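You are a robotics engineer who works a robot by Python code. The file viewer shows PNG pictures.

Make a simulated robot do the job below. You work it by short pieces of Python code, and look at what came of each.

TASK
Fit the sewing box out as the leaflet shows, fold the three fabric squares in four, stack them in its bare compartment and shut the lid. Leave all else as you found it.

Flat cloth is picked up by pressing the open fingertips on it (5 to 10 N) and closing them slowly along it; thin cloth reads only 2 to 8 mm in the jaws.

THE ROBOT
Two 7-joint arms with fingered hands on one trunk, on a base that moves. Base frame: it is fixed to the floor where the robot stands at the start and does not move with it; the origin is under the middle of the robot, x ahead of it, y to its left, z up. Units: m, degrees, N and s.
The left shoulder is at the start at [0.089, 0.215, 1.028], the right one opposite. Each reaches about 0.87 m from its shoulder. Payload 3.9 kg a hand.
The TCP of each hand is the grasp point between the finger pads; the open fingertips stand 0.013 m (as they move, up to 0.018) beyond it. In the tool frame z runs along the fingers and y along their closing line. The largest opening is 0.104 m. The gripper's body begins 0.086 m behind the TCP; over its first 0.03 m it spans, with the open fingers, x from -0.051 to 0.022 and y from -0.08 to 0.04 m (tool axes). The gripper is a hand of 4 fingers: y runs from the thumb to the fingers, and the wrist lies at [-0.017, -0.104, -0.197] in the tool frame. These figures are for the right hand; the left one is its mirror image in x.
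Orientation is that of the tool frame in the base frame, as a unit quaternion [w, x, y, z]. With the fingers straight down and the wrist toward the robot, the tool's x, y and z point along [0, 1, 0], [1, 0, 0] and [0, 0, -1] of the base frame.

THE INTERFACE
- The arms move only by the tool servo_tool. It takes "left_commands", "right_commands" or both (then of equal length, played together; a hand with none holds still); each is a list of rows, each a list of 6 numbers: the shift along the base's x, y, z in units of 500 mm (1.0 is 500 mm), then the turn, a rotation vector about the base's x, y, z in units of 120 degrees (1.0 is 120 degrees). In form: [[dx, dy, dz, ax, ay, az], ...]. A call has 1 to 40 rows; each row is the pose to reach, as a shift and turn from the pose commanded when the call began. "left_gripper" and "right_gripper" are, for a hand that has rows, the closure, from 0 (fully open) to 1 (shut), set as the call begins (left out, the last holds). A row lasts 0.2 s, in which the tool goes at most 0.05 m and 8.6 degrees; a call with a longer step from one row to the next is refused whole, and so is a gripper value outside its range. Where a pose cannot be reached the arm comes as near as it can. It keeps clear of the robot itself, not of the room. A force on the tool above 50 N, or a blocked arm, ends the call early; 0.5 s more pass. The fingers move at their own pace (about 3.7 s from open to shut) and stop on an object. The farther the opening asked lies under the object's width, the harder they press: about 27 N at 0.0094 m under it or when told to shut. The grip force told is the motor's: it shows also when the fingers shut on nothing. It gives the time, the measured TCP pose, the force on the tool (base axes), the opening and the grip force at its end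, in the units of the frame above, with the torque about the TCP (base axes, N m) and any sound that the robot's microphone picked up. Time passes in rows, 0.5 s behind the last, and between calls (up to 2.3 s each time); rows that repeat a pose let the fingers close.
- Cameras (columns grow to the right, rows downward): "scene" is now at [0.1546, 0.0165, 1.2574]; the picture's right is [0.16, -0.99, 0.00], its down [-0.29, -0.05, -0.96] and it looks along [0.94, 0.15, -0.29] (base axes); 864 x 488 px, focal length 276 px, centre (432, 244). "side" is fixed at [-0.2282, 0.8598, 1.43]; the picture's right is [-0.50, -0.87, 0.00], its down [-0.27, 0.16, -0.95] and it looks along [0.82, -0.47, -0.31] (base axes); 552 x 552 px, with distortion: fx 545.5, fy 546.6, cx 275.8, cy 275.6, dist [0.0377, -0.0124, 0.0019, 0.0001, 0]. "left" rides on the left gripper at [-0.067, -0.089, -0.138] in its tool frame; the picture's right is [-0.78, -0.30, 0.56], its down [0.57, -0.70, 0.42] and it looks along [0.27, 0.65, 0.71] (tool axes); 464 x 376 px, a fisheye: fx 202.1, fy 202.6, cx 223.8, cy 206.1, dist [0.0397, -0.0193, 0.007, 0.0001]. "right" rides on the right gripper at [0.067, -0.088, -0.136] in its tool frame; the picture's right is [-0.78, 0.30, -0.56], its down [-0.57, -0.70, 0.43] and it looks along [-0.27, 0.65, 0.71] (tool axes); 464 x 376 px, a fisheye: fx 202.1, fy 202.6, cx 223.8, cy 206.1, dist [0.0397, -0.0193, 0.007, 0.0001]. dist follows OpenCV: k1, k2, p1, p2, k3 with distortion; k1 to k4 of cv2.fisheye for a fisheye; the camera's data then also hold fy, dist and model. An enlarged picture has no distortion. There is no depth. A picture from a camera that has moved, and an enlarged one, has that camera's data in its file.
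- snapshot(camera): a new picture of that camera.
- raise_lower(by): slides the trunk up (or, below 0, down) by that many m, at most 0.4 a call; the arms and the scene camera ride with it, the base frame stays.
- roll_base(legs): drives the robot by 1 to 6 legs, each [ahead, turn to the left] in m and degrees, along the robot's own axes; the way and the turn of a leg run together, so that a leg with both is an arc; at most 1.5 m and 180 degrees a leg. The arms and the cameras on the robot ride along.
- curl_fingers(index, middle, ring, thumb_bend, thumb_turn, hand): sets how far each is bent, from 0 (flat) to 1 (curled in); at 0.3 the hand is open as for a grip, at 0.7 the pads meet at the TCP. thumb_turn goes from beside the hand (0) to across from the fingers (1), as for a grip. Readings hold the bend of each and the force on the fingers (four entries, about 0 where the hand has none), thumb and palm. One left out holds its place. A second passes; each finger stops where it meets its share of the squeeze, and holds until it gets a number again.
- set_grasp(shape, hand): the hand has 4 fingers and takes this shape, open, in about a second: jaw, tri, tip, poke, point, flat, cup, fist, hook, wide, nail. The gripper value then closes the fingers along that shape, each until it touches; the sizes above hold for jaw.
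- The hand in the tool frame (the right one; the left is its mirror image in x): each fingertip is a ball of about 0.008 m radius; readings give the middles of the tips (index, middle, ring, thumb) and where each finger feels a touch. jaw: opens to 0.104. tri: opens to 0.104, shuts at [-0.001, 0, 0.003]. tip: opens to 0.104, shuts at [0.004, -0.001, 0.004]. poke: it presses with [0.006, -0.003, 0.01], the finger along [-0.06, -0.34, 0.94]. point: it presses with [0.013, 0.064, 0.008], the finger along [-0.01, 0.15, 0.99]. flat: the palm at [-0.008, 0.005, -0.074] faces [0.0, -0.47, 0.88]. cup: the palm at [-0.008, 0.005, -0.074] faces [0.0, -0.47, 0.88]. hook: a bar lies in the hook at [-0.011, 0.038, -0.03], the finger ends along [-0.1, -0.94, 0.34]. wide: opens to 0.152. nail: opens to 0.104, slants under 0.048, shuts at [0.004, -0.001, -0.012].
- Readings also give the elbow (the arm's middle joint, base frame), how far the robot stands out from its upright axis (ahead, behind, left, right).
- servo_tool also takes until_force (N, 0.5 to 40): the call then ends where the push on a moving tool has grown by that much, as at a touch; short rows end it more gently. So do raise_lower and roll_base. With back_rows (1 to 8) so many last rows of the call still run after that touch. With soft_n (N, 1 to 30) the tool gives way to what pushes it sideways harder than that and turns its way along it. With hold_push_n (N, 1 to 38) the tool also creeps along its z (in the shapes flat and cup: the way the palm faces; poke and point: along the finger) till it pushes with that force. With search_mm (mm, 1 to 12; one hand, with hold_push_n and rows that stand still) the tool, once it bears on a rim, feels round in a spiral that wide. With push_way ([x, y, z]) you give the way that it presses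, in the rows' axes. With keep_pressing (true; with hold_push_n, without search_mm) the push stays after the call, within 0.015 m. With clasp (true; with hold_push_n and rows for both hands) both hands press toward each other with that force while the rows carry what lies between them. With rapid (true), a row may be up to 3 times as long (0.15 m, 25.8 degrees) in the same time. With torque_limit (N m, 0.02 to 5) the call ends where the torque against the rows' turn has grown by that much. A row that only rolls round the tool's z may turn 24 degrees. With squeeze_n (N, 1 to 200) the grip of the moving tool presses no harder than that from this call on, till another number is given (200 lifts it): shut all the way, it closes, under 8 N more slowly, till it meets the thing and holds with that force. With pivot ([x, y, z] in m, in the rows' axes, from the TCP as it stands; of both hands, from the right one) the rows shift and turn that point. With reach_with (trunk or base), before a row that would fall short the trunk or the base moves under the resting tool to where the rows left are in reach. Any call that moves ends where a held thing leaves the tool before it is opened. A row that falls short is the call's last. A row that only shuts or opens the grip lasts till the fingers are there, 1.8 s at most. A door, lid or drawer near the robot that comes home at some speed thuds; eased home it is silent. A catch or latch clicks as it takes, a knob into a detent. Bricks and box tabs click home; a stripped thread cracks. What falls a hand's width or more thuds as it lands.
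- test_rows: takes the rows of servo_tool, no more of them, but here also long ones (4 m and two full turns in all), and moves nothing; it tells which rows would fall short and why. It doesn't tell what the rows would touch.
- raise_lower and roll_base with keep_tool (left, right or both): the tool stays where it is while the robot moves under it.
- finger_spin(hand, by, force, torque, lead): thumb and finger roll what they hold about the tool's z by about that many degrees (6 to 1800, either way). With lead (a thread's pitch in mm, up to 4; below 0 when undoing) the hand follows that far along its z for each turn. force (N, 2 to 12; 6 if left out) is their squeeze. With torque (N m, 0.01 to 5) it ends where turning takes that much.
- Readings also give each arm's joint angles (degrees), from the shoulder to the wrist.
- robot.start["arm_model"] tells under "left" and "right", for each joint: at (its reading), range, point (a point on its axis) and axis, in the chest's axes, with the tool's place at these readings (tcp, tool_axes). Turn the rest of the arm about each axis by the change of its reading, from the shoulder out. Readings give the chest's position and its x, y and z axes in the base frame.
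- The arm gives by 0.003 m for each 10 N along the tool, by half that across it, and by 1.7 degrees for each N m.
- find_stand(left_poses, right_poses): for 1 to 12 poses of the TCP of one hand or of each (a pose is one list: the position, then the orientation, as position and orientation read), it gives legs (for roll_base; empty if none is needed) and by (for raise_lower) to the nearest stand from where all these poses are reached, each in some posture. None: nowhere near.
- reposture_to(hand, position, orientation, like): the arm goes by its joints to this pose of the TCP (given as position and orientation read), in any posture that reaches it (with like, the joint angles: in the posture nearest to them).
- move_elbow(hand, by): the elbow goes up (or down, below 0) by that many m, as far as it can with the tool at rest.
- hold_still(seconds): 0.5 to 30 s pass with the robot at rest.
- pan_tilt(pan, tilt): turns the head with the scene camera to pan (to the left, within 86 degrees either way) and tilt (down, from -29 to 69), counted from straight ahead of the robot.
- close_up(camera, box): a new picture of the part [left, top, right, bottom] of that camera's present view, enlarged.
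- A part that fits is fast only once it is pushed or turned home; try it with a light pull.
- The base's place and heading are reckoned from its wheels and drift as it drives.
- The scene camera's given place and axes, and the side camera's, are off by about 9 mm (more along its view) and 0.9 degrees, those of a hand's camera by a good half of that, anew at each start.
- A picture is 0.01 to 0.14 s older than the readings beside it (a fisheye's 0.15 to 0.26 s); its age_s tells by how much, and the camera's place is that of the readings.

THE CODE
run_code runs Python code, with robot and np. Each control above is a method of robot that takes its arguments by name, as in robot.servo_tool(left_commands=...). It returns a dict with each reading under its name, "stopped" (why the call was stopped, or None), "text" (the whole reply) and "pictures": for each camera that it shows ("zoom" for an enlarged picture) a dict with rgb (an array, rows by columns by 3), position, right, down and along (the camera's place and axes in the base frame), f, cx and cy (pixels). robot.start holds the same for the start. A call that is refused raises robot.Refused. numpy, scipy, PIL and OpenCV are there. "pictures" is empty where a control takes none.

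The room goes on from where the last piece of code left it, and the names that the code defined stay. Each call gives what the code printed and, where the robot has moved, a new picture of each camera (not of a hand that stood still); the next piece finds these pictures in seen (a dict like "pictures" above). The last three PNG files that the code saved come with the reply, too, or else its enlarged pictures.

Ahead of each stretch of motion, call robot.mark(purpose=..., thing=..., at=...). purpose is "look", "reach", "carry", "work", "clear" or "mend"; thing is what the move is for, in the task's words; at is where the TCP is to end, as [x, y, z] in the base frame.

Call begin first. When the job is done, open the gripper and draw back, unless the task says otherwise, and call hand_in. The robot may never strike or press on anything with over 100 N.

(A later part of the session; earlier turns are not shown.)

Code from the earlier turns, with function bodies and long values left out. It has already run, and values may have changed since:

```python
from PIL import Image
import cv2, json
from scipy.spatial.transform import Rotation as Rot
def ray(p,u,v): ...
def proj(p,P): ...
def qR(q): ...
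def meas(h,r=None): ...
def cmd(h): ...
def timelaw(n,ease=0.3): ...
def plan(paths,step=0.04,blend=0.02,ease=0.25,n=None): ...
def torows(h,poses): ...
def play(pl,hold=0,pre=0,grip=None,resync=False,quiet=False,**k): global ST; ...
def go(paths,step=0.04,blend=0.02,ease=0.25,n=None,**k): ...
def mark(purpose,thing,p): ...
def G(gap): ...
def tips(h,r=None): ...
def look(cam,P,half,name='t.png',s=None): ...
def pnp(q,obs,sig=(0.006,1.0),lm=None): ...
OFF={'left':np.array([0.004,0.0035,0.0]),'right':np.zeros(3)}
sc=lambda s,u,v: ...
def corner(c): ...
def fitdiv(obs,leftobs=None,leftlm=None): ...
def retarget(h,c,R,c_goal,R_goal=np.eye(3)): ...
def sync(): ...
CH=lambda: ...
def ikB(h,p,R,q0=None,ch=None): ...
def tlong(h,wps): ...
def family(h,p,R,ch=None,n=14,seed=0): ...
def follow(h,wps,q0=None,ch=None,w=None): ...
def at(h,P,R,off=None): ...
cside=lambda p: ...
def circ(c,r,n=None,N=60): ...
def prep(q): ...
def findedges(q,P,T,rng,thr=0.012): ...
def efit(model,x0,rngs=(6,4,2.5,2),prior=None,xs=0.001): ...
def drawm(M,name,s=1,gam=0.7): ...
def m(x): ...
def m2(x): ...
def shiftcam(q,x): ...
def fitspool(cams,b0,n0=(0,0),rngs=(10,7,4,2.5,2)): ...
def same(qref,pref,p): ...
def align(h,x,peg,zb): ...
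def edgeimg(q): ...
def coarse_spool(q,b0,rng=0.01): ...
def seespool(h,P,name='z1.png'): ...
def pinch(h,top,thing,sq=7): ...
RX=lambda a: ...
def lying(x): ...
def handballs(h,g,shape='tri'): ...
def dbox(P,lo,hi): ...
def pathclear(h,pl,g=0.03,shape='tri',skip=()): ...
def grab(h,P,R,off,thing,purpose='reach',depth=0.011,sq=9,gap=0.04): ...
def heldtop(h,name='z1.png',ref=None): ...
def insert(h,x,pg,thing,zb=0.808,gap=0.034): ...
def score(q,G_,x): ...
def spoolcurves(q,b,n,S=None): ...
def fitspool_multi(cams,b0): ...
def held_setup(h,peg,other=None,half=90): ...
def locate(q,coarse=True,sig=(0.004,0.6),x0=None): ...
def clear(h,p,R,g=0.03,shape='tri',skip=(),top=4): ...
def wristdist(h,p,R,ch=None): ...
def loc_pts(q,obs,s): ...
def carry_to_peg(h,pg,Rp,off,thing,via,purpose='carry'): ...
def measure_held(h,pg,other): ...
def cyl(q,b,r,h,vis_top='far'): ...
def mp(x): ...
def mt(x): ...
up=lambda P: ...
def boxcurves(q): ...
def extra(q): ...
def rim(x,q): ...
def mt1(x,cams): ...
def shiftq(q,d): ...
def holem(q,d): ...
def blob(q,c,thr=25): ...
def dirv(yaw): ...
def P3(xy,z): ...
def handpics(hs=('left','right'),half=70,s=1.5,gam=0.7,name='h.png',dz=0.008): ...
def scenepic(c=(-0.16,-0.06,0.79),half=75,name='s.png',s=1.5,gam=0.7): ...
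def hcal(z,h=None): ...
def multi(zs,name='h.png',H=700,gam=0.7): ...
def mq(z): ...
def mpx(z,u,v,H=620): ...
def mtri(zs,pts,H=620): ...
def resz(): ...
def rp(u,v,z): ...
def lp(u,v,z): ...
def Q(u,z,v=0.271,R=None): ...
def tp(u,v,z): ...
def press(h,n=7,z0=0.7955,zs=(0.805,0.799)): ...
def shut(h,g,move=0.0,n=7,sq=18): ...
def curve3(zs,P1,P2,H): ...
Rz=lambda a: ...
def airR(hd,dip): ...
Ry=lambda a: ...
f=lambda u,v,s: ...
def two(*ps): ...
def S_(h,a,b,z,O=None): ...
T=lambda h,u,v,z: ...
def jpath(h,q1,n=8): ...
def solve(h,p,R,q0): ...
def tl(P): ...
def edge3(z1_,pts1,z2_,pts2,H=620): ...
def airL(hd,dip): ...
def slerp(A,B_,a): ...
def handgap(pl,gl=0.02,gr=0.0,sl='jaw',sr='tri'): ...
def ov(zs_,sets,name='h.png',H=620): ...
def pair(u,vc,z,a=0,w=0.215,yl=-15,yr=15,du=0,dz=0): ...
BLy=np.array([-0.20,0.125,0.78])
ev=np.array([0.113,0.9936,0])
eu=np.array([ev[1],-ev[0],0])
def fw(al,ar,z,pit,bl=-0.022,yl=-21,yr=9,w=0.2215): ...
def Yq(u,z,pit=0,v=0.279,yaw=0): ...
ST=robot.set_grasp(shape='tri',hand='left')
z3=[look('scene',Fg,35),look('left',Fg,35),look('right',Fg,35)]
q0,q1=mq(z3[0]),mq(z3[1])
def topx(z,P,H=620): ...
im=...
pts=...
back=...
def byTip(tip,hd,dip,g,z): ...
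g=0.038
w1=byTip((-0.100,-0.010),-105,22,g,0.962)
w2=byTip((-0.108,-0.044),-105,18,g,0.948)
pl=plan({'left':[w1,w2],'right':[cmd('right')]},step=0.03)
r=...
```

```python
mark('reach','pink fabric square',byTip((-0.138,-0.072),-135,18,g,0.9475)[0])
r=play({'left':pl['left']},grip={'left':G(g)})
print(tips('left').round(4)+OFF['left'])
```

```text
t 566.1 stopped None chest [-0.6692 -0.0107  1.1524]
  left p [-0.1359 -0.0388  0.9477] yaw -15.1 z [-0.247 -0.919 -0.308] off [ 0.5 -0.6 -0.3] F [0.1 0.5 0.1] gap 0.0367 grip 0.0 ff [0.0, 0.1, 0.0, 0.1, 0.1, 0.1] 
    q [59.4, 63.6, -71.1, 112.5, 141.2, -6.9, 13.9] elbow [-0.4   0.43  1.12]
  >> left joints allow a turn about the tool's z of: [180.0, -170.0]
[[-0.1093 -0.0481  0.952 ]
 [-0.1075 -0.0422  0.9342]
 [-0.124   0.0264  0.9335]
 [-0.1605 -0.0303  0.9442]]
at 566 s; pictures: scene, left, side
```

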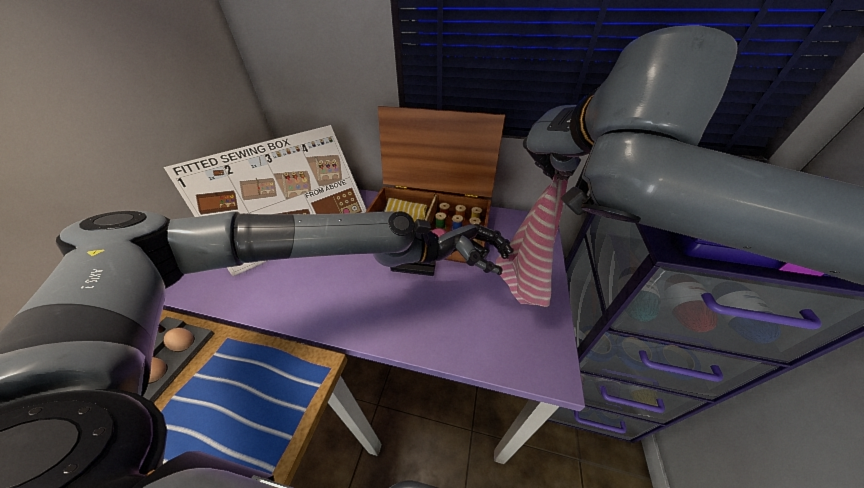

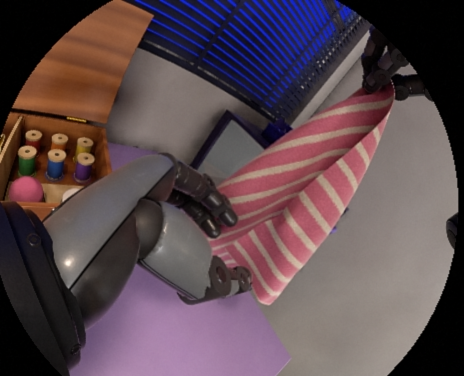

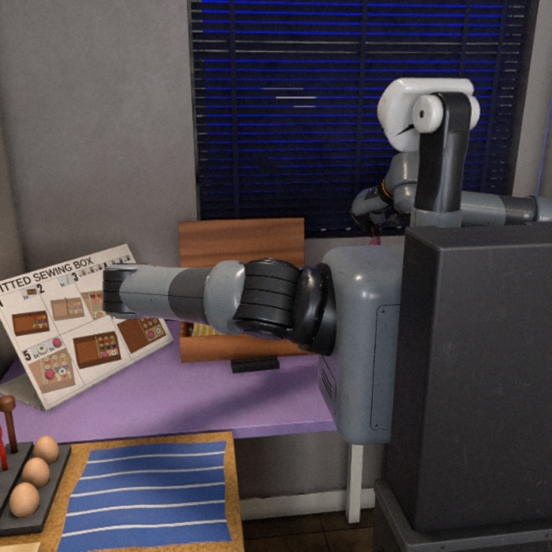

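```python
Fg=np.array([-0.124,-0.06,0.94])
z3=[look('scene',Fg,35),look('left',Fg,70),look('right',Fg,50)]
multi(z3,'h.png',620,0.6)
```

```text
at 566 s; pictures: h.png
```

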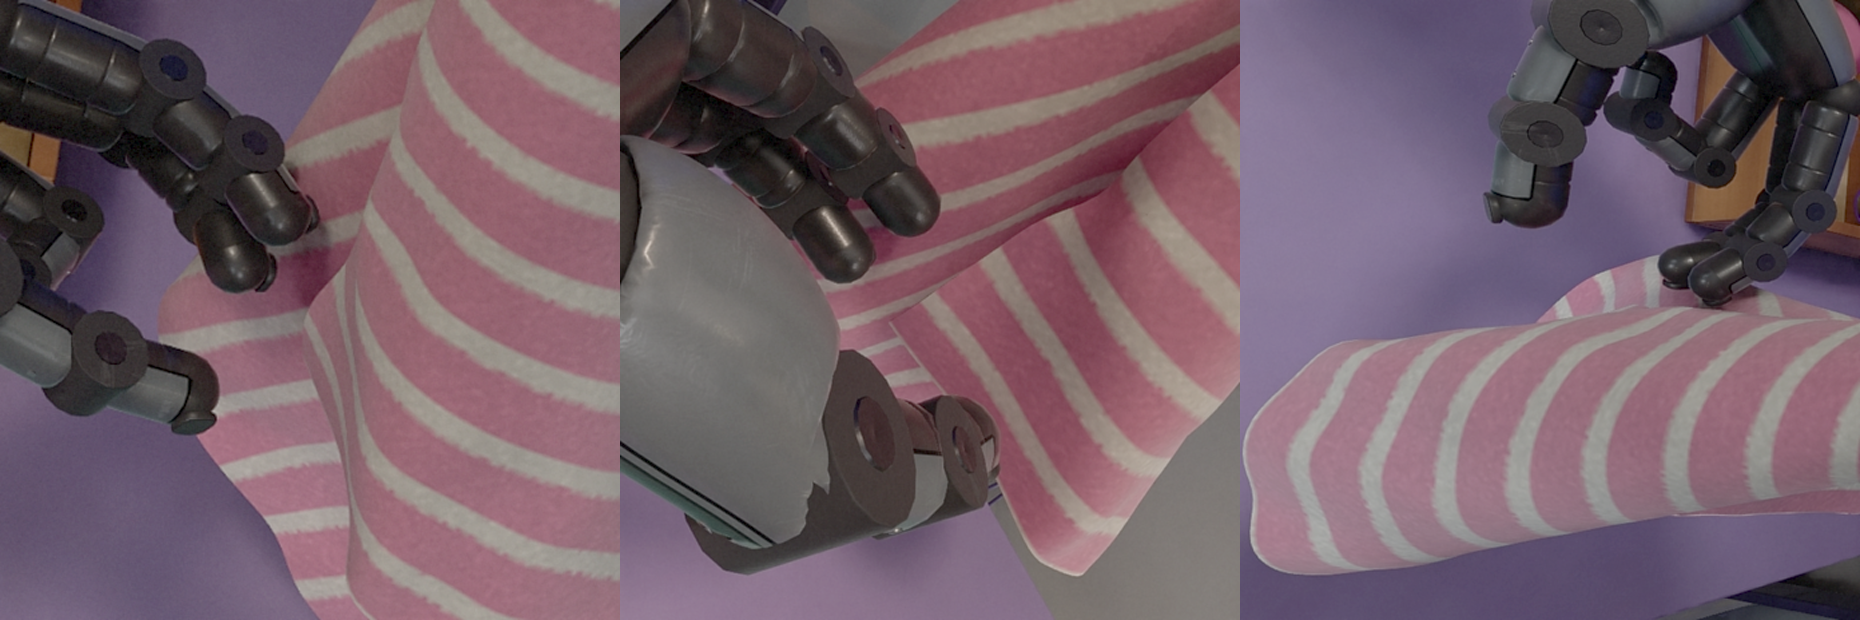

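```python
for nm,a in [('F',[(311,355),(890,321),None]),('s1',[(306,316),(925,297),None]),('s2',[(345,268),(985,255),None]),('s3',[(367,205),(1058,212),None]),('idx',[(285,218),(912,207),(1712,282)]),('mid',[(240,264),(845,255),(1680,268)])]:
    print(nm,mtri(z3,a))
for nm,a,b in [('7',[(940,192),(1030,152),(1110,122),(1185,103)],[(200,268),(320,235),(362,222)]),('6',[(860,290),(940,252),(1040,208),(1110,180)],[(165,337),(240,328),(303,322),(340,318)])]:
    print(nm,[(P.round(3).tolist(),round(e*1000,1)) for P,e in edge3(z3[1],a,z3[0],b)])
print(tips('left').round(4))
```

```text
F (array([-0.1262, -0.0626,  0.9272]), array([0.2, 0.2]))
s1 (array([-0.1299, -0.0585,  0.9434]), array([0.2, 0.2]))
s2 (array([-0.1306, -0.0638,  0.9606]), array([0.6, 0.6]))
s3 (array([-0.1344, -0.0639,  0.9825]), array([1.8, 1.8]))
idx (array([-0.1151, -0.0491,  0.961 ]), array([1.8, 1.5, 3.1]))
mid (array([-0.1136, -0.0427,  0.9424]), array([1.1, 1.7, 2.7]))
7 [([-0.109, -0.068, 0.957], np.float64(0.2)), ([-0.125, -0.065, 0.979], np.float64(6.3)), ([-0.137, -0.062, 0.996], np.float64(10.1)), ([-0.147, -0.059, 1.008], np.float64(12.2))]
6 [([-0.116, -0.058, 0.927], np.float64(0.0)), ([-0.123, -0.067, 0.944], np.float64(4.3)), ([-0.14, -0.064, 0.97], np.float64(11.1)), ([-0.149, -0.061, 0.985], np.float64(14.7))]
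[[-0.1123 -0.0521  0.9545]
 [-0.1105 -0.0462  0.9367]
 [-0.127   0.0224  0.936 ]
 [-0.1635 -0.0343  0.9467]]
at 566 s; pictures: none, as the robot has not moved
```

```python
wp=[byTip((-0.111,-0.060),-106,18,g,0.945),byTip((-0.1176,-0.076),-112,18,g,0.943),byTip((-0.130,-0.079),-122,18,g,0.9425)]
r=go({'left':wp},step=0.009,blend=0.005,hold=1)
print(tips('left').round(4))
```

```text
t 569.7 stopped None chest [-0.6693 -0.0108  1.1523]
  left p [-0.1534 -0.0667  0.9415] yaw -31.9 z [-0.503 -0.808 -0.305] off [ 1.  -0.4 -1. ] F [0.3 0.9 0.3] gap 0.0367 grip 0.1 ff [0.0, 0.0, 0.1, 0.0, 0.0, 0.0] 
    q [53.8, 52.5, -60.5, 100.3, 140.2, -30.7, 6.4] elbow [-0.38  0.4   1.07]
  >> left joints allow a turn about the tool's z of: [100.0, -150.0]
[[-0.1347 -0.0862  0.9483]
 [-0.1313 -0.0811  0.9304]
 [-0.1273 -0.0107  0.9297]
 [-0.1785 -0.0544  0.9406]]
at 570 s; pictures: scene, left, side
```

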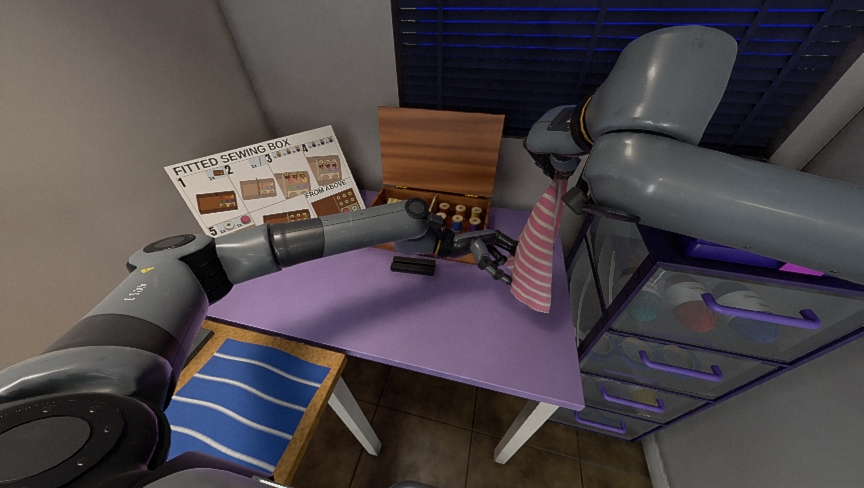

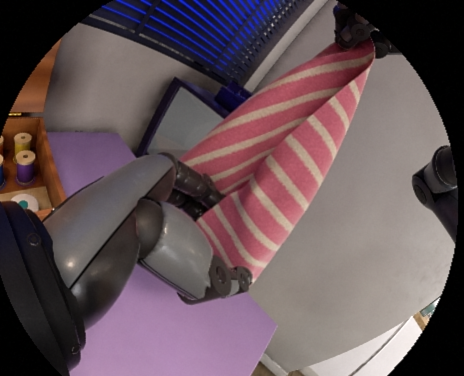

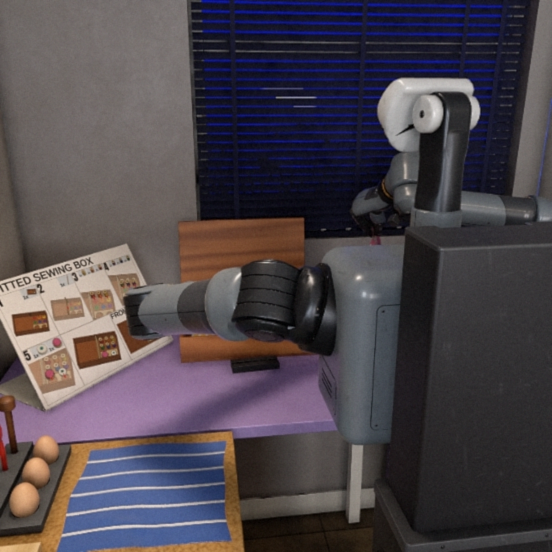

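```python
Fg=np.array([-0.135,-0.068,0.943])
z3=[look('scene',Fg,35),look('left',Fg,70),look('right',Fg,50)]
multi(z3,'h.png',620,0.6)
```

```text
at 570 s; pictures: h.png
```

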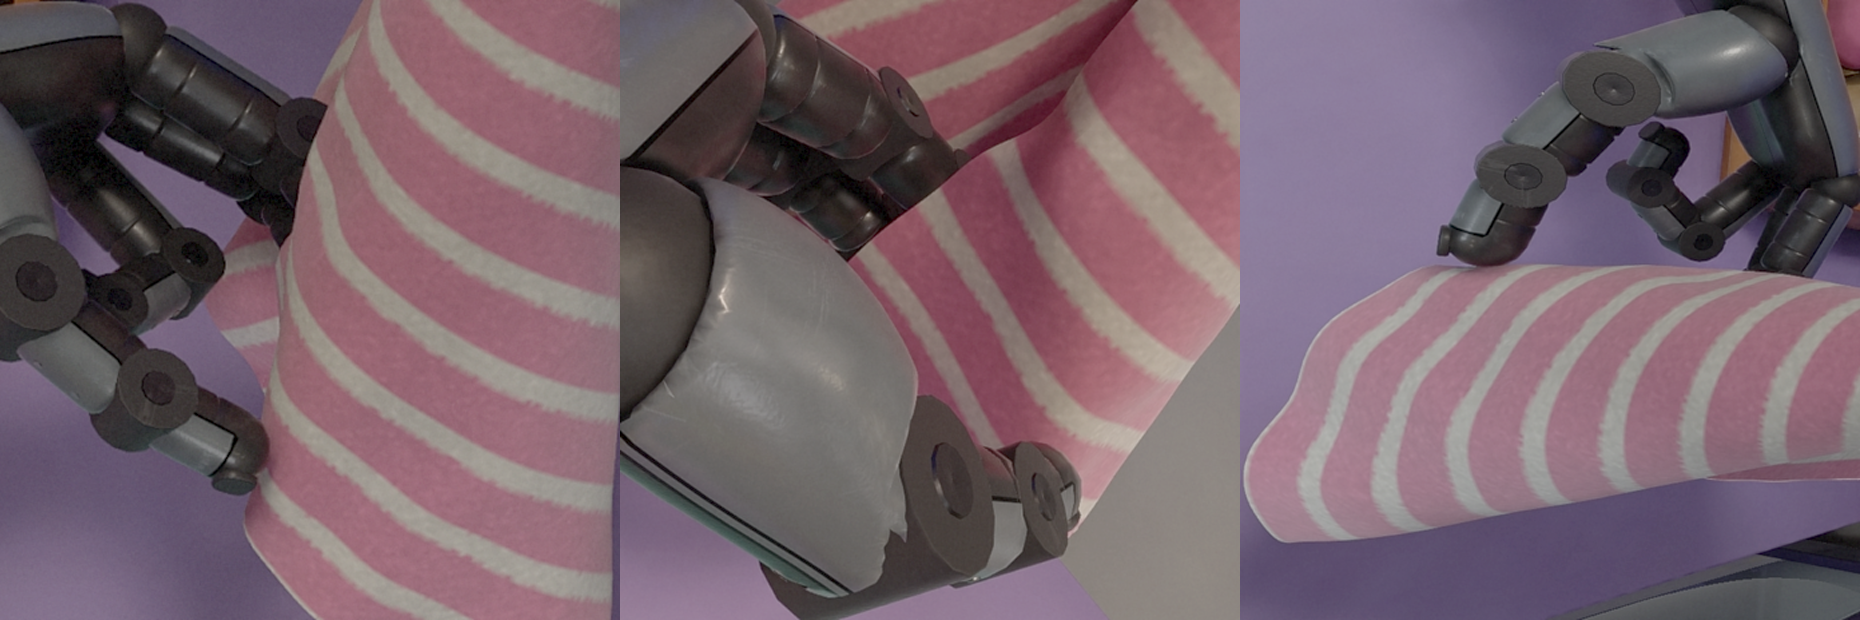

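```python
pr,Rr=meas('left')
IO=np.array([-0.003,0.003,0.006])
for nm,a in [('s1',[(278,285),(855,255),None]),('s2',[(293,222),(922,200),None]),('s3',[(308,160),(1000,143),None]),('s4',[(337,80),(1075,75),None]),('th',[(238,440),(1050,475),(1490,240)])]:
    P,e=mtri(z3,a); print(nm,P,e,'told',(P-IO).round(4),tl(P-IO))
o=edge3(z3[1],[(922,200),(950,250),(985,310),(1020,365),(1060,410)],z3[0],[(293,222),(291,260),(298,300),(315,345),(345,385),(400,425)])
for P,e in o: print((P-IO).round(4),tl(P-IO),round(e*1000,1))
print(np.array(ST['left_fingertips']))
```

```text
s1 [-0.1216 -0.0622  0.9386] [1.9 1.9] told [-0.1186 -0.0652  0.9326] [ 0.0145  0.0288 -0.016 ]
s2 [-0.1257 -0.0607  0.9622] [1. 1.] told [-0.1227 -0.0637  0.9562] [-0.0082  0.0245 -0.0224]
s3 [-0.1303 -0.0593  0.9844] [0. 0.] told [-0.1273 -0.0623  0.9784] [-0.0298  0.0199 -0.028 ]
s4 [-0.1307 -0.0606  1.005 ] [2.8 2.8] told [-0.1277 -0.0636  0.999 ] [-0.0498  0.0203 -0.033 ]
th [-0.1793 -0.0521  0.949 ] [2.6 0.8 2.5] told [-0.1763 -0.0551  0.943 ] [-0.0021 -0.0255  0.0017]
[-0.1227 -0.0637  0.9562] [-0.0082  0.0245 -0.0224] 1.0
[-0.133  -0.0635  0.9544] [-0.0081  0.0156 -0.0168] 0.0
[-0.1455 -0.0678  0.9483] [-0.0055  0.0073 -0.0051] 0.0
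[-0.1565 -0.0918  0.9301] [0.0039 0.0106 0.0253] 0.6
[-0.1669 -0.0748  0.9458] [-0.0083 -0.0072  0.012 ] 4.5
[[-0.0085  0.0262  0.0043]
 [ 0.0104  0.0264  0.0039]
 [ 0.03   -0.0074 -0.0548]
 [ 0.     -0.0278  0.003 ]]
at 570 s; pictures: none, as the robot has not moved
```

```python
p,R=cmd('left'); p2=p+0.013*R[:,1]-0.005*R[:,2]+[0,0,-0.0035]; R2=airL(-130,18)
k=7; rows=[(p+(p2-p)*a,slerp(R,R2,a)) for a in np.r_[np.arange(1,k+1)/k,1,1]]
r=play({'left':rows},grip={'left':1},squeeze_n=18)
```

```text
t 572.3 stopped None chest [-0.6693 -0.0109  1.1523]
  left p [-0.1404 -0.0691  0.9398] yaw -40.0 z [-0.612 -0.728 -0.309] off [ 0.5  0.  -0.7] F [0.3 1.  0.3] gap 0.0 grip 18.2 ff [0.0, 0.0, 0.0, 0.0, 0.0, 0.1] 
    q [55.2, 45.2, -57.2, 88.0, 140.8, -45.1, 2.0] elbow [-0.36  0.36  1.06]
  >> left_mean force: [0.57, 0.76, 0.3]
  >> right_mean force: [-0.28, 0.65, -0.45]
  >> left joints allow a turn about the tool's z of: [70.0, -140.0]
at 573 s; pictures: scene, left, side
```

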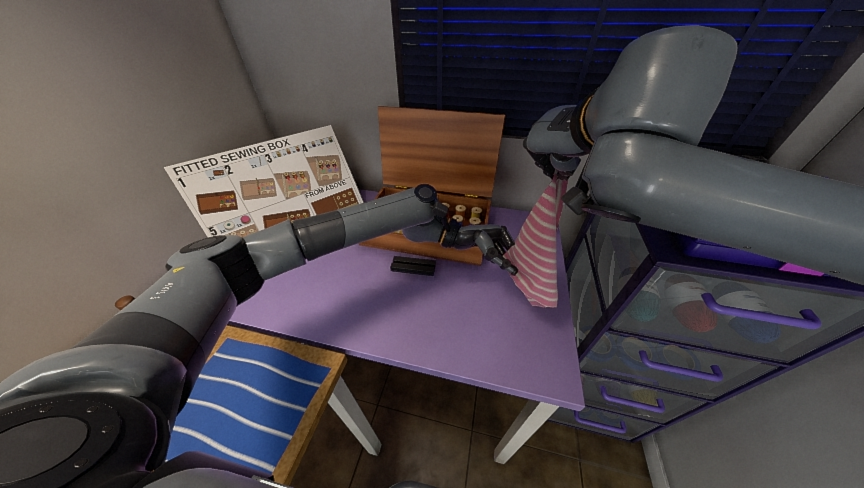

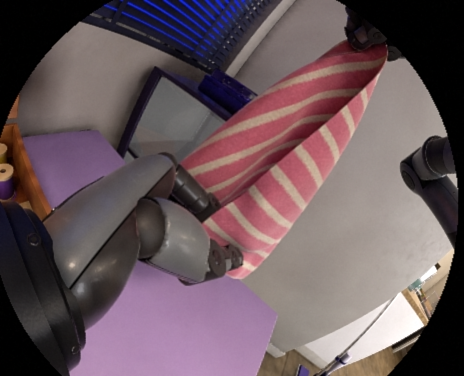

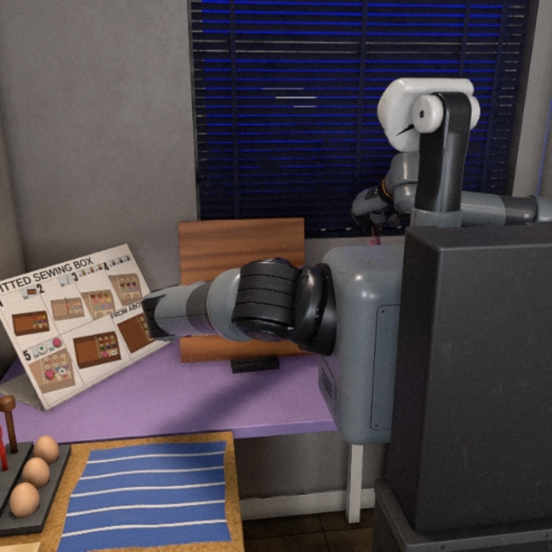

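```python
Fg=meas('left')[0]
z3=[look('scene',Fg,35),look('left',Fg,70),look('right',Fg,50)]
multi(z3,'h.png',620,0.6)
```

```text
at 573 s; pictures: h.png
```

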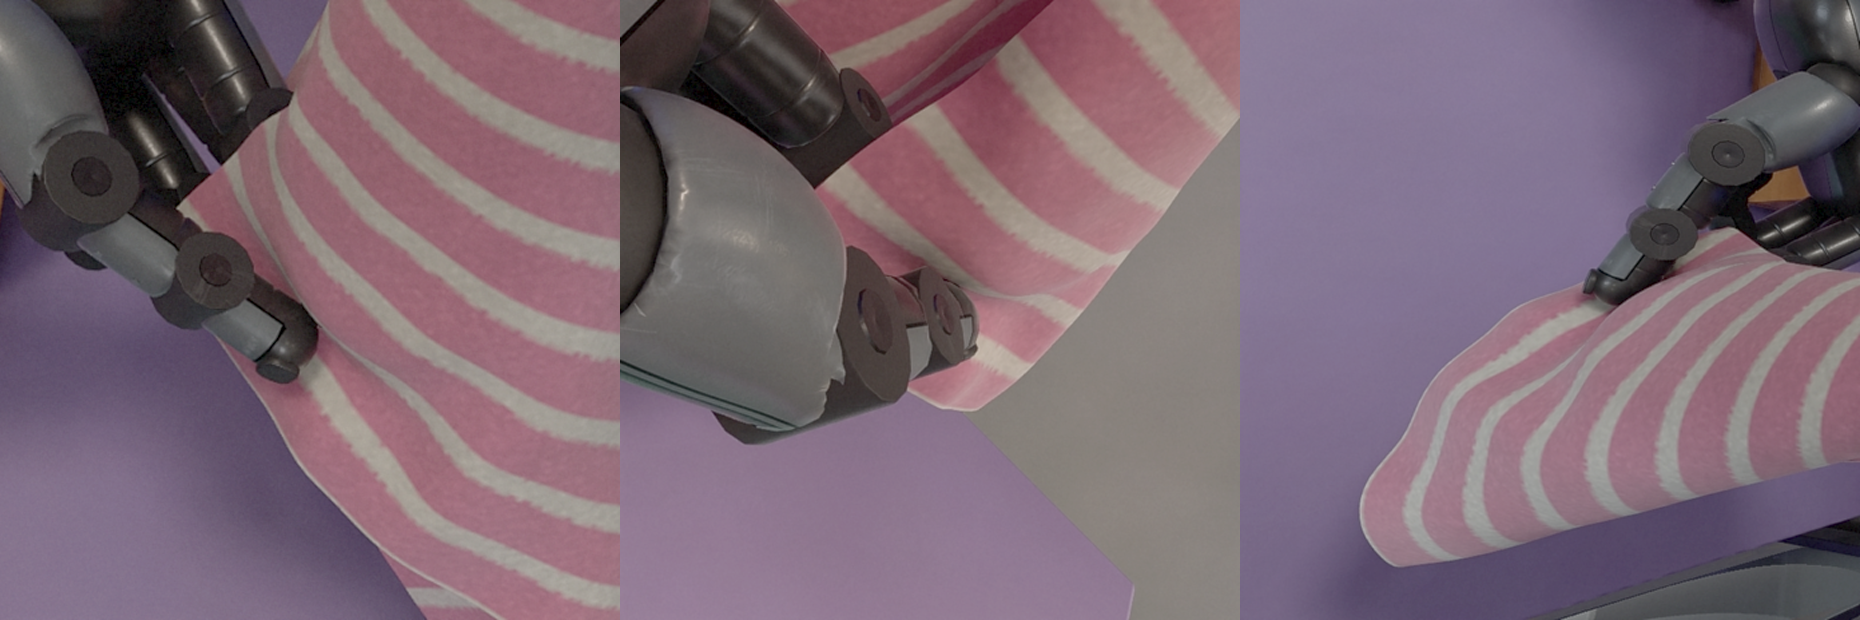

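```python
pr,Rr=meas('left')
for nm,a in [('s2',[(232,160),(822,185),None]),('s3',[(270,122),(912,118),None])]:
    P,e=mtri(z3,a); print(nm,e,tl(P-IO))
pL,RL=cmd('left'); pR,RR=cmd('right'); E=pair(-0.245,0,1.078,20,w=0.205)
c0=(pL+pR)/2; d0=(pR-pL); L0=np.linalg.norm(d0); d0/=L0; c1=(E['left'][0]+E['right'][0])/2; d1=np.array([0,-1.,0]); om=np.arccos(d0@d1)
n=18; s=timelaw(n,0.25); plS={'left':[],'right':[]}
for a in s:
    d=(np.sin((1-a)*om)*d0+np.sin(a*om)*d1)/np.sin(om); L=L0+(0.205-L0)*a-0.008*np.sin(np.pi*a); c=c0+(c1-c0)*a+np.array([0,0,0.012])*np.sin(np.pi*a)
    plS['left'].append((c-d*L/2,slerp(RL,E['left'][1],a))); plS['right'].append((c+d*L/2,slerp(RR,E['right'][1],a)))
print(handgap(plS,0,0,'tri','tri'))
r=robot.test_rows(**{h+'_commands':torows(h,P) for h,P in plS.items()}); print(r['text'][:500])
for h in plS: print(max(np.degrees(Rot.from_matrix(a[1].T@b[1]).magnitude()) for a,b in zip(plS[h],plS[h][1:])),[round(wristdist(h,*x),2) for x in plS[h][::3]])
```

```text
s2 [0.8 0.8] [-0.002   0.0087 -0.0344]
s3 [0.2 0.2] [-0.0222  0.0089 -0.0333]
[(0.139, 0.203), (0.139, 0.202), (0.139, 0.201), (0.138, 0.2), (0.139, 0.198), (0.139, 0.197), (0.137, 0.196), (0.136, 0.196), (0.136, 0.196), (0.136, 0.196), (0.126, 0.197), (0.113, 0.198), (0.101, 0.199), (0.089, 0.201), (0.079, 0.203), (0.072, 0.204), (0.068, 0.205), (0.066, 0.205)]
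every row is in reach
left fingertips at the last pose, as now bent (base frame): [[0.675, 0.276, 1.074], [0.684, 0.292, 1.073], [0.71, 0.303, 1.136], [0.671, 0.29, 1.078]]
right fingertips at the last pose, as now bent (base frame): [[0.604, 0.1, 1.074], [0.601, 0.083, 1.072], [0.614, 0.056, 1.137], [0.592, 0.094, 1.077]]
4.855664171804869 [np.float64(0.51), np.float64(0.47), np.float64(0.42), np.float64(0.38), np.float64(0.35), np.float64(0.34)]
4.502157353518582 [np.float64(0.35), np.float64(0.35), np.float64(0.36), np.float64(0.36), np.float64(0.35), np.float64(0.34)]
at 573 s; pictures: scene, side
```

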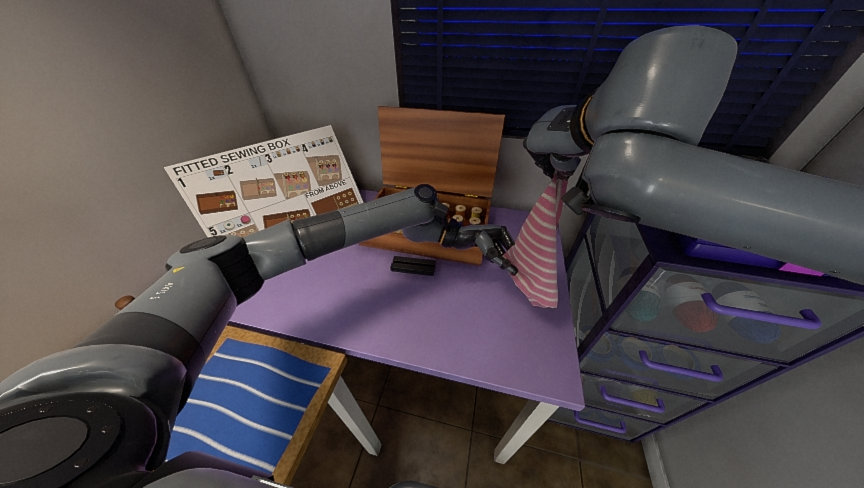

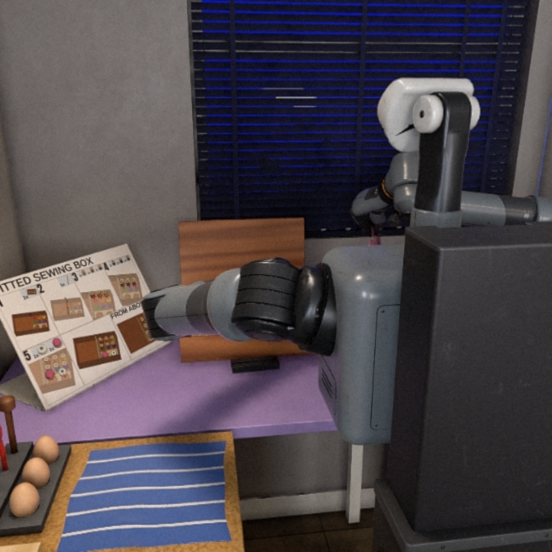

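```python
mark('work','pink fabric square',E['left'][0])
r=play(plS,hold=2)
```

```text
t 577.0 stopped None chest [-0.6696 -0.011   1.1537]
  left p [-0.2445  0.1025  1.0778] yaw -15.7 z [-0.338  0.004 -0.941] off [ 0.5 -0.  -0.2] F [-0.2  0.3 -0.2] gap 0.0 grip 18.6 ff [0.0, 0.0, 0.0, 0.0, 0.0, 0.1] 
    q [98.7, 84.8, -72.5, 137.5, 103.4, -74.9, 61.4] elbow [-0.45  0.44  1.28]
  right p [-0.2452 -0.1028  1.0778] yaw 16.1 z [-0.344 -0.001 -0.939] off [-0.2 -0.3 -0.2] F [ 0.2 -0.7  0.7] gap 0.0 grip 17.9 ff [0.1, 0.0, 0.0, 0.0, 0.0, 0.1] 
    q [67.9, 72.6, -39.1, 137.0, 94.6, -92.5, 66.9] elbow [-0.4  -0.46  1.19]
  >> left_mean force: [-0.07, 0.45, -0.25]
  >> right_mean force: [-0.1, -0.82, 0.69]
  >> left joints allow a turn about the tool's z of: [160.0, -140.0]
  >> right joints allow a turn about the tool's z of: [140.0, -160.0]
at 577 s; pictures: scene, right, left, side
```

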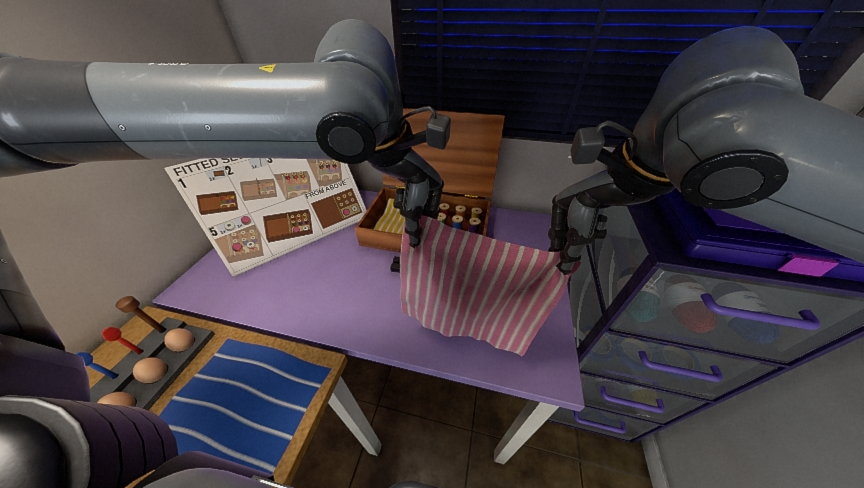

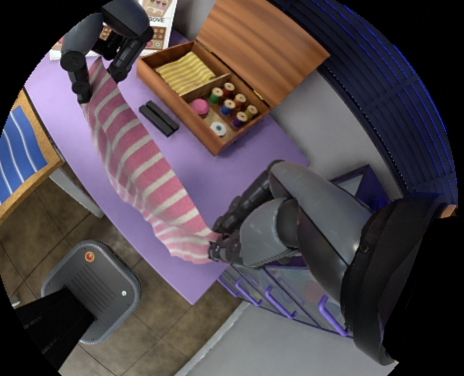

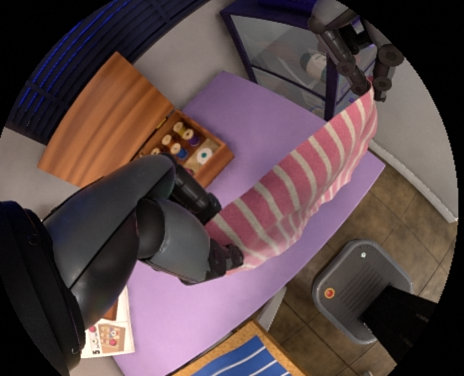

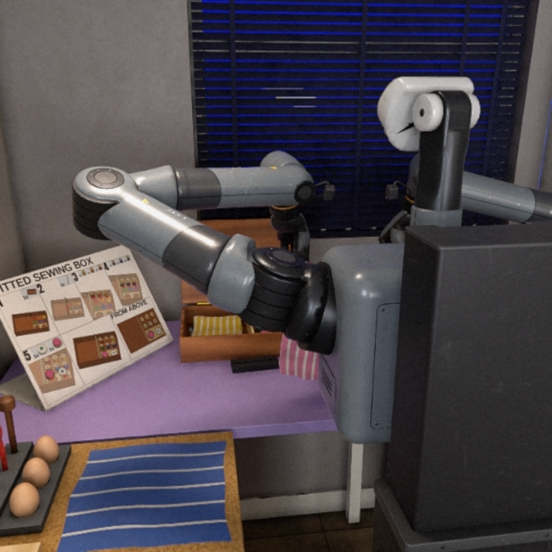

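```python
Pc=np.array([-0.245,0,0.97])
zs=[look('scene',Pc,125),look('left',Pc,150),look('right',Pc,150)]
multi(zs,'h.png',620,0.6)
```

```text
at 584 s; pictures: h.png
```

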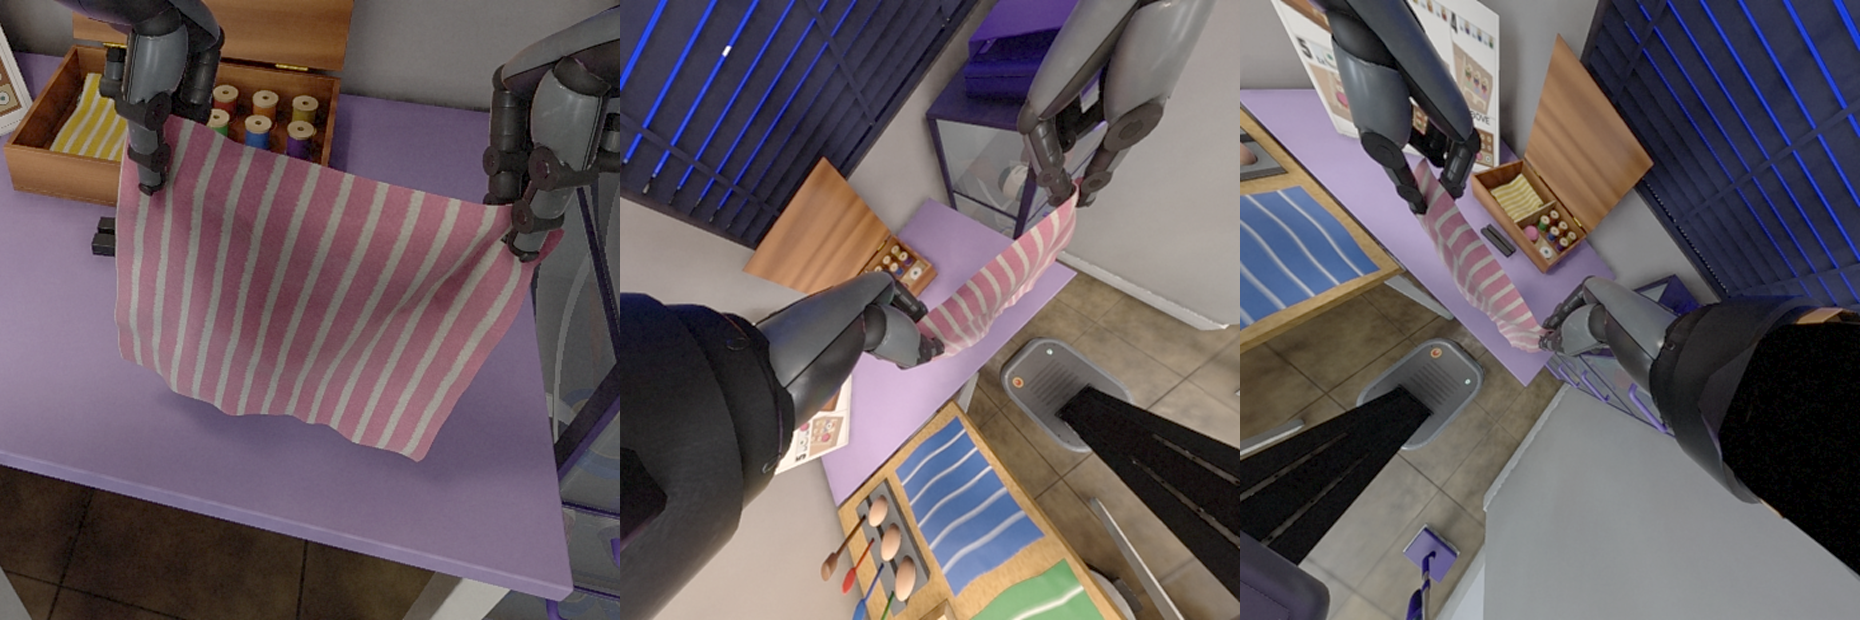

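```python
pl_,pr_=meas('left')[0],meas('right')[0]
za=[look('scene',pl_,35),look('scene',pr_,35),look('side',[-0.245,0.12,0.88],50)]
multi(za,'h.png',620,0.6)
zb=[look('right',pl_,30),look('left',pr_,30),look('right',[-0.245,0,0.85],60)]
multi(zb,'h2.png',620,0.6)
q=mq(zs[0])
def onu(q,px,u):
    o,d=ray(q,*px); return o+d*(u-o[0])/d[0]
for nm,a in [('BL',(120,355)),('BR',(418,460)),('Bm',(265,415)),('Tm',(340,172))]: print(nm,onu(q,mpx(zs[0],*a),-0.245).round(3))
print(BLy,ev,eu)
```

```text
BL [-0.245  0.148  0.862]
BR [-0.245 -0.109  0.795]
Bm [-0.245  0.022  0.815]
Tm [-0.245 -0.003  1.1  ]
[-0.2    0.125  0.78 ] [0.113  0.9936 0.    ] [ 0.9936 -0.113   0.    ]
at 589 s; pictures: h.png, h2.png
```

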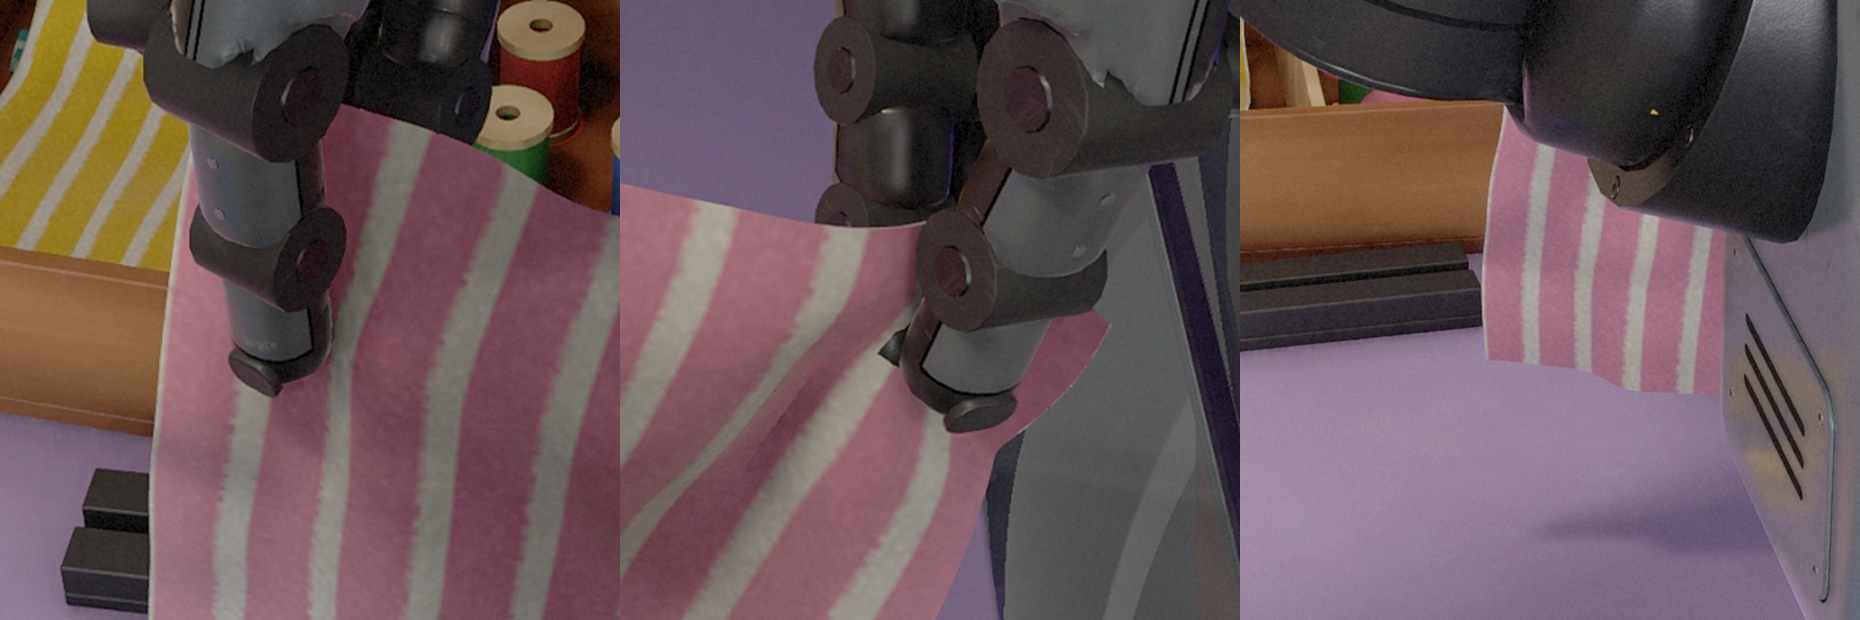

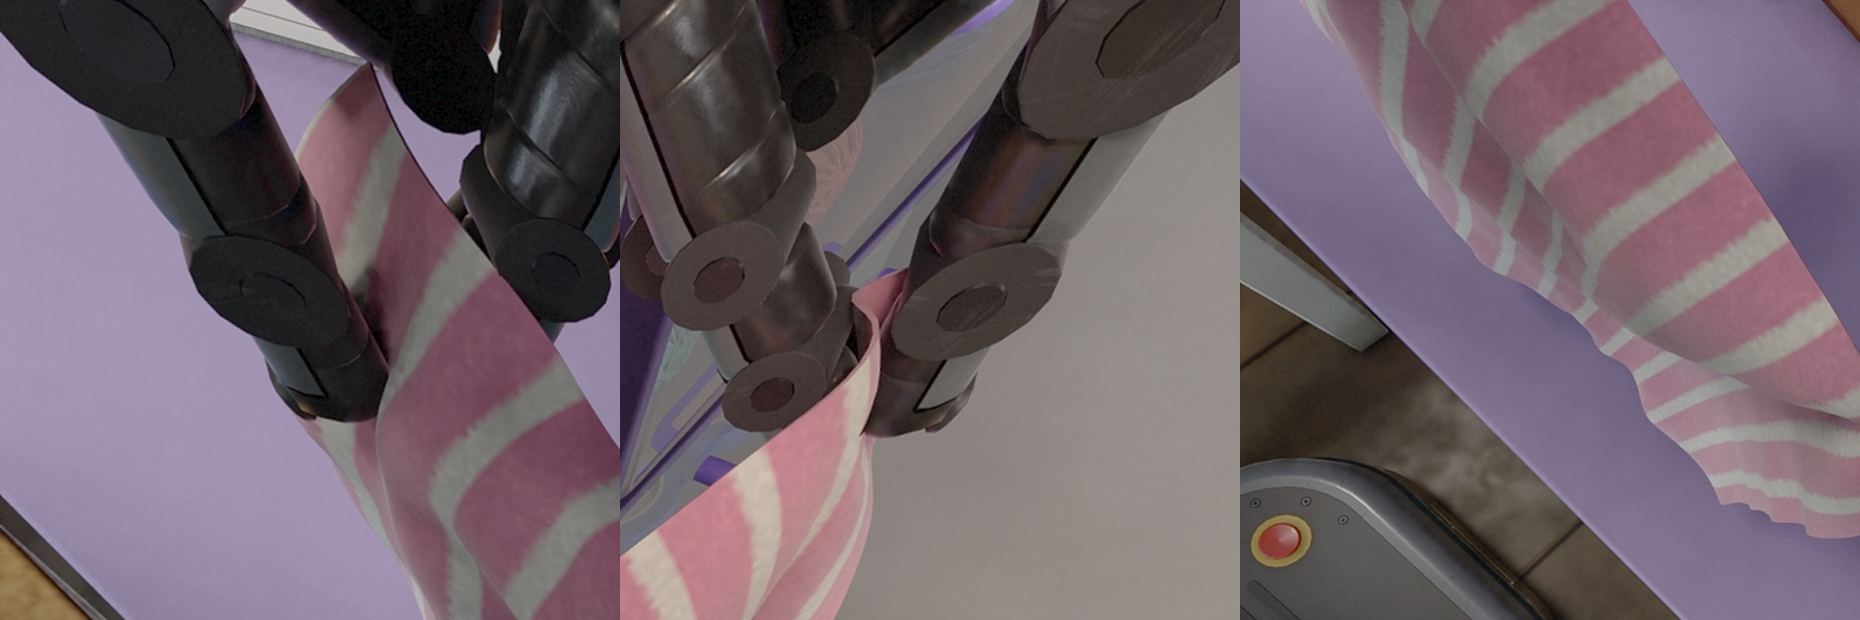

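```python
w=0.210
wp=two(pair(-0.247,0,1.015,20,w,dz=-0.018),pair(-0.175,-0.012,0.963,12,w,dz=-0.016,du=-0.006),pair(-0.10,-0.028,0.942,4,w,dz=-0.014,du=-0.008),pair(-0.060,-0.035,0.917,0,w,dz=-0.014,du=-0.008))
pl=plan(wp,step=0.018); print(len(pl['left']),max(x[1] for x in handgap(pl,0,0,'tri','tri')),min(handgap(pl,0,0,'tri','tri')))
r=robot.test_rows(**{h+'_commands':torows(h,P) for h,P in pl.items()}); print(r['text'].split('\n')[0])
if r['text'].startswith('every'):
    mark('work','pink fabric square',wp['left'][-1][0]); r=play(pl,hold=1)
```

```text
20 0.212 (0.066, 0.205)
every row is in reach
t 594.0 stopped None chest [-0.6696 -0.011   1.1538]
  left p [-0.0637  0.0693  0.9095] yaw -15.1 z [-0.001 -0.004 -1.   ] off [ 0.3 -0.7 -0.5] F [-0.1 -0.3 -0.2] gap 0.0 grip 17.6 ff [0.1, 0.1, 0.0, 0.0, 0.1, 0.0] 
    q [81.2, 60.5, -90.8, 113.1, 50.2, -52.0, 71.7] elbow [-0.36  0.39  1.19]
  right p [-0.0562 -0.1401  0.9241] yaw 15.3 z [ 0.001 -0.003 -1.   ] off [-0.2 -0.1  0.1] F [-0.3 -0.   0.2] gap 0.0 grip 18.3 ff [0.0, 0.0, 0.0, 0.0, 0.0, 0.0] 
    q [53.9, 63.1, -58.3, 114.7, 49.0, -63.9, 53.1] elbow [-0.39 -0.44  1.11]
  >> left joints allow a turn about the tool's z of: [150.0, -130.0]
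  >> right joints allow a turn about the tool's z of: [130.0, -200.0]
at 594 s; pictures: scene, right, left, side
```

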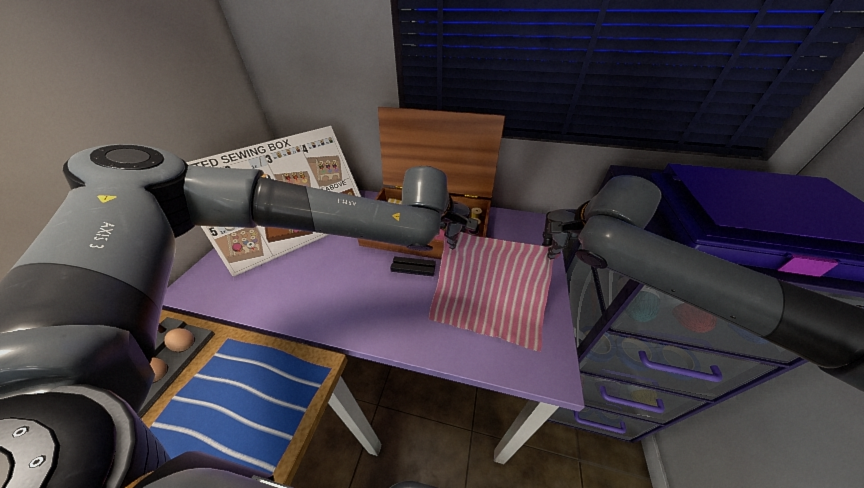

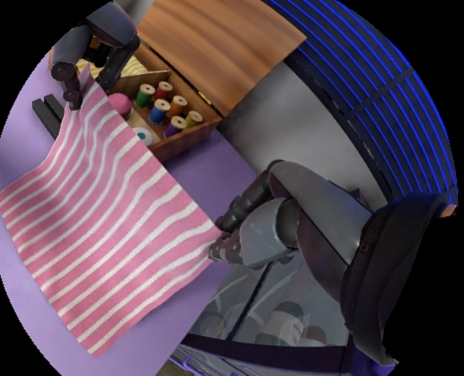

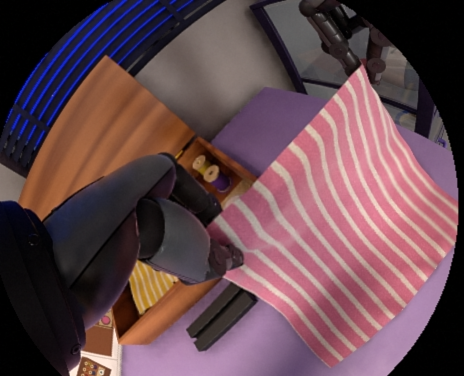

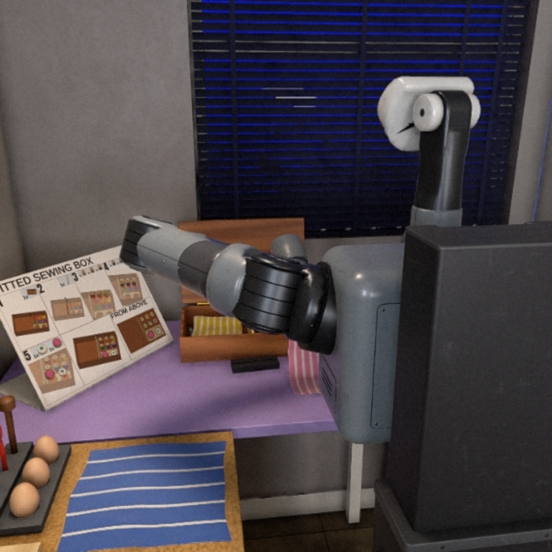

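```python
Pc=np.array([-0.16,-0.01,0.81])
zs=[look('scene',Pc,80),look('left',Pc,150),look('right',Pc,150)]
multi(zs,'h.png',620,0.6)
```

```text
at 594 s; pictures: h.png
```

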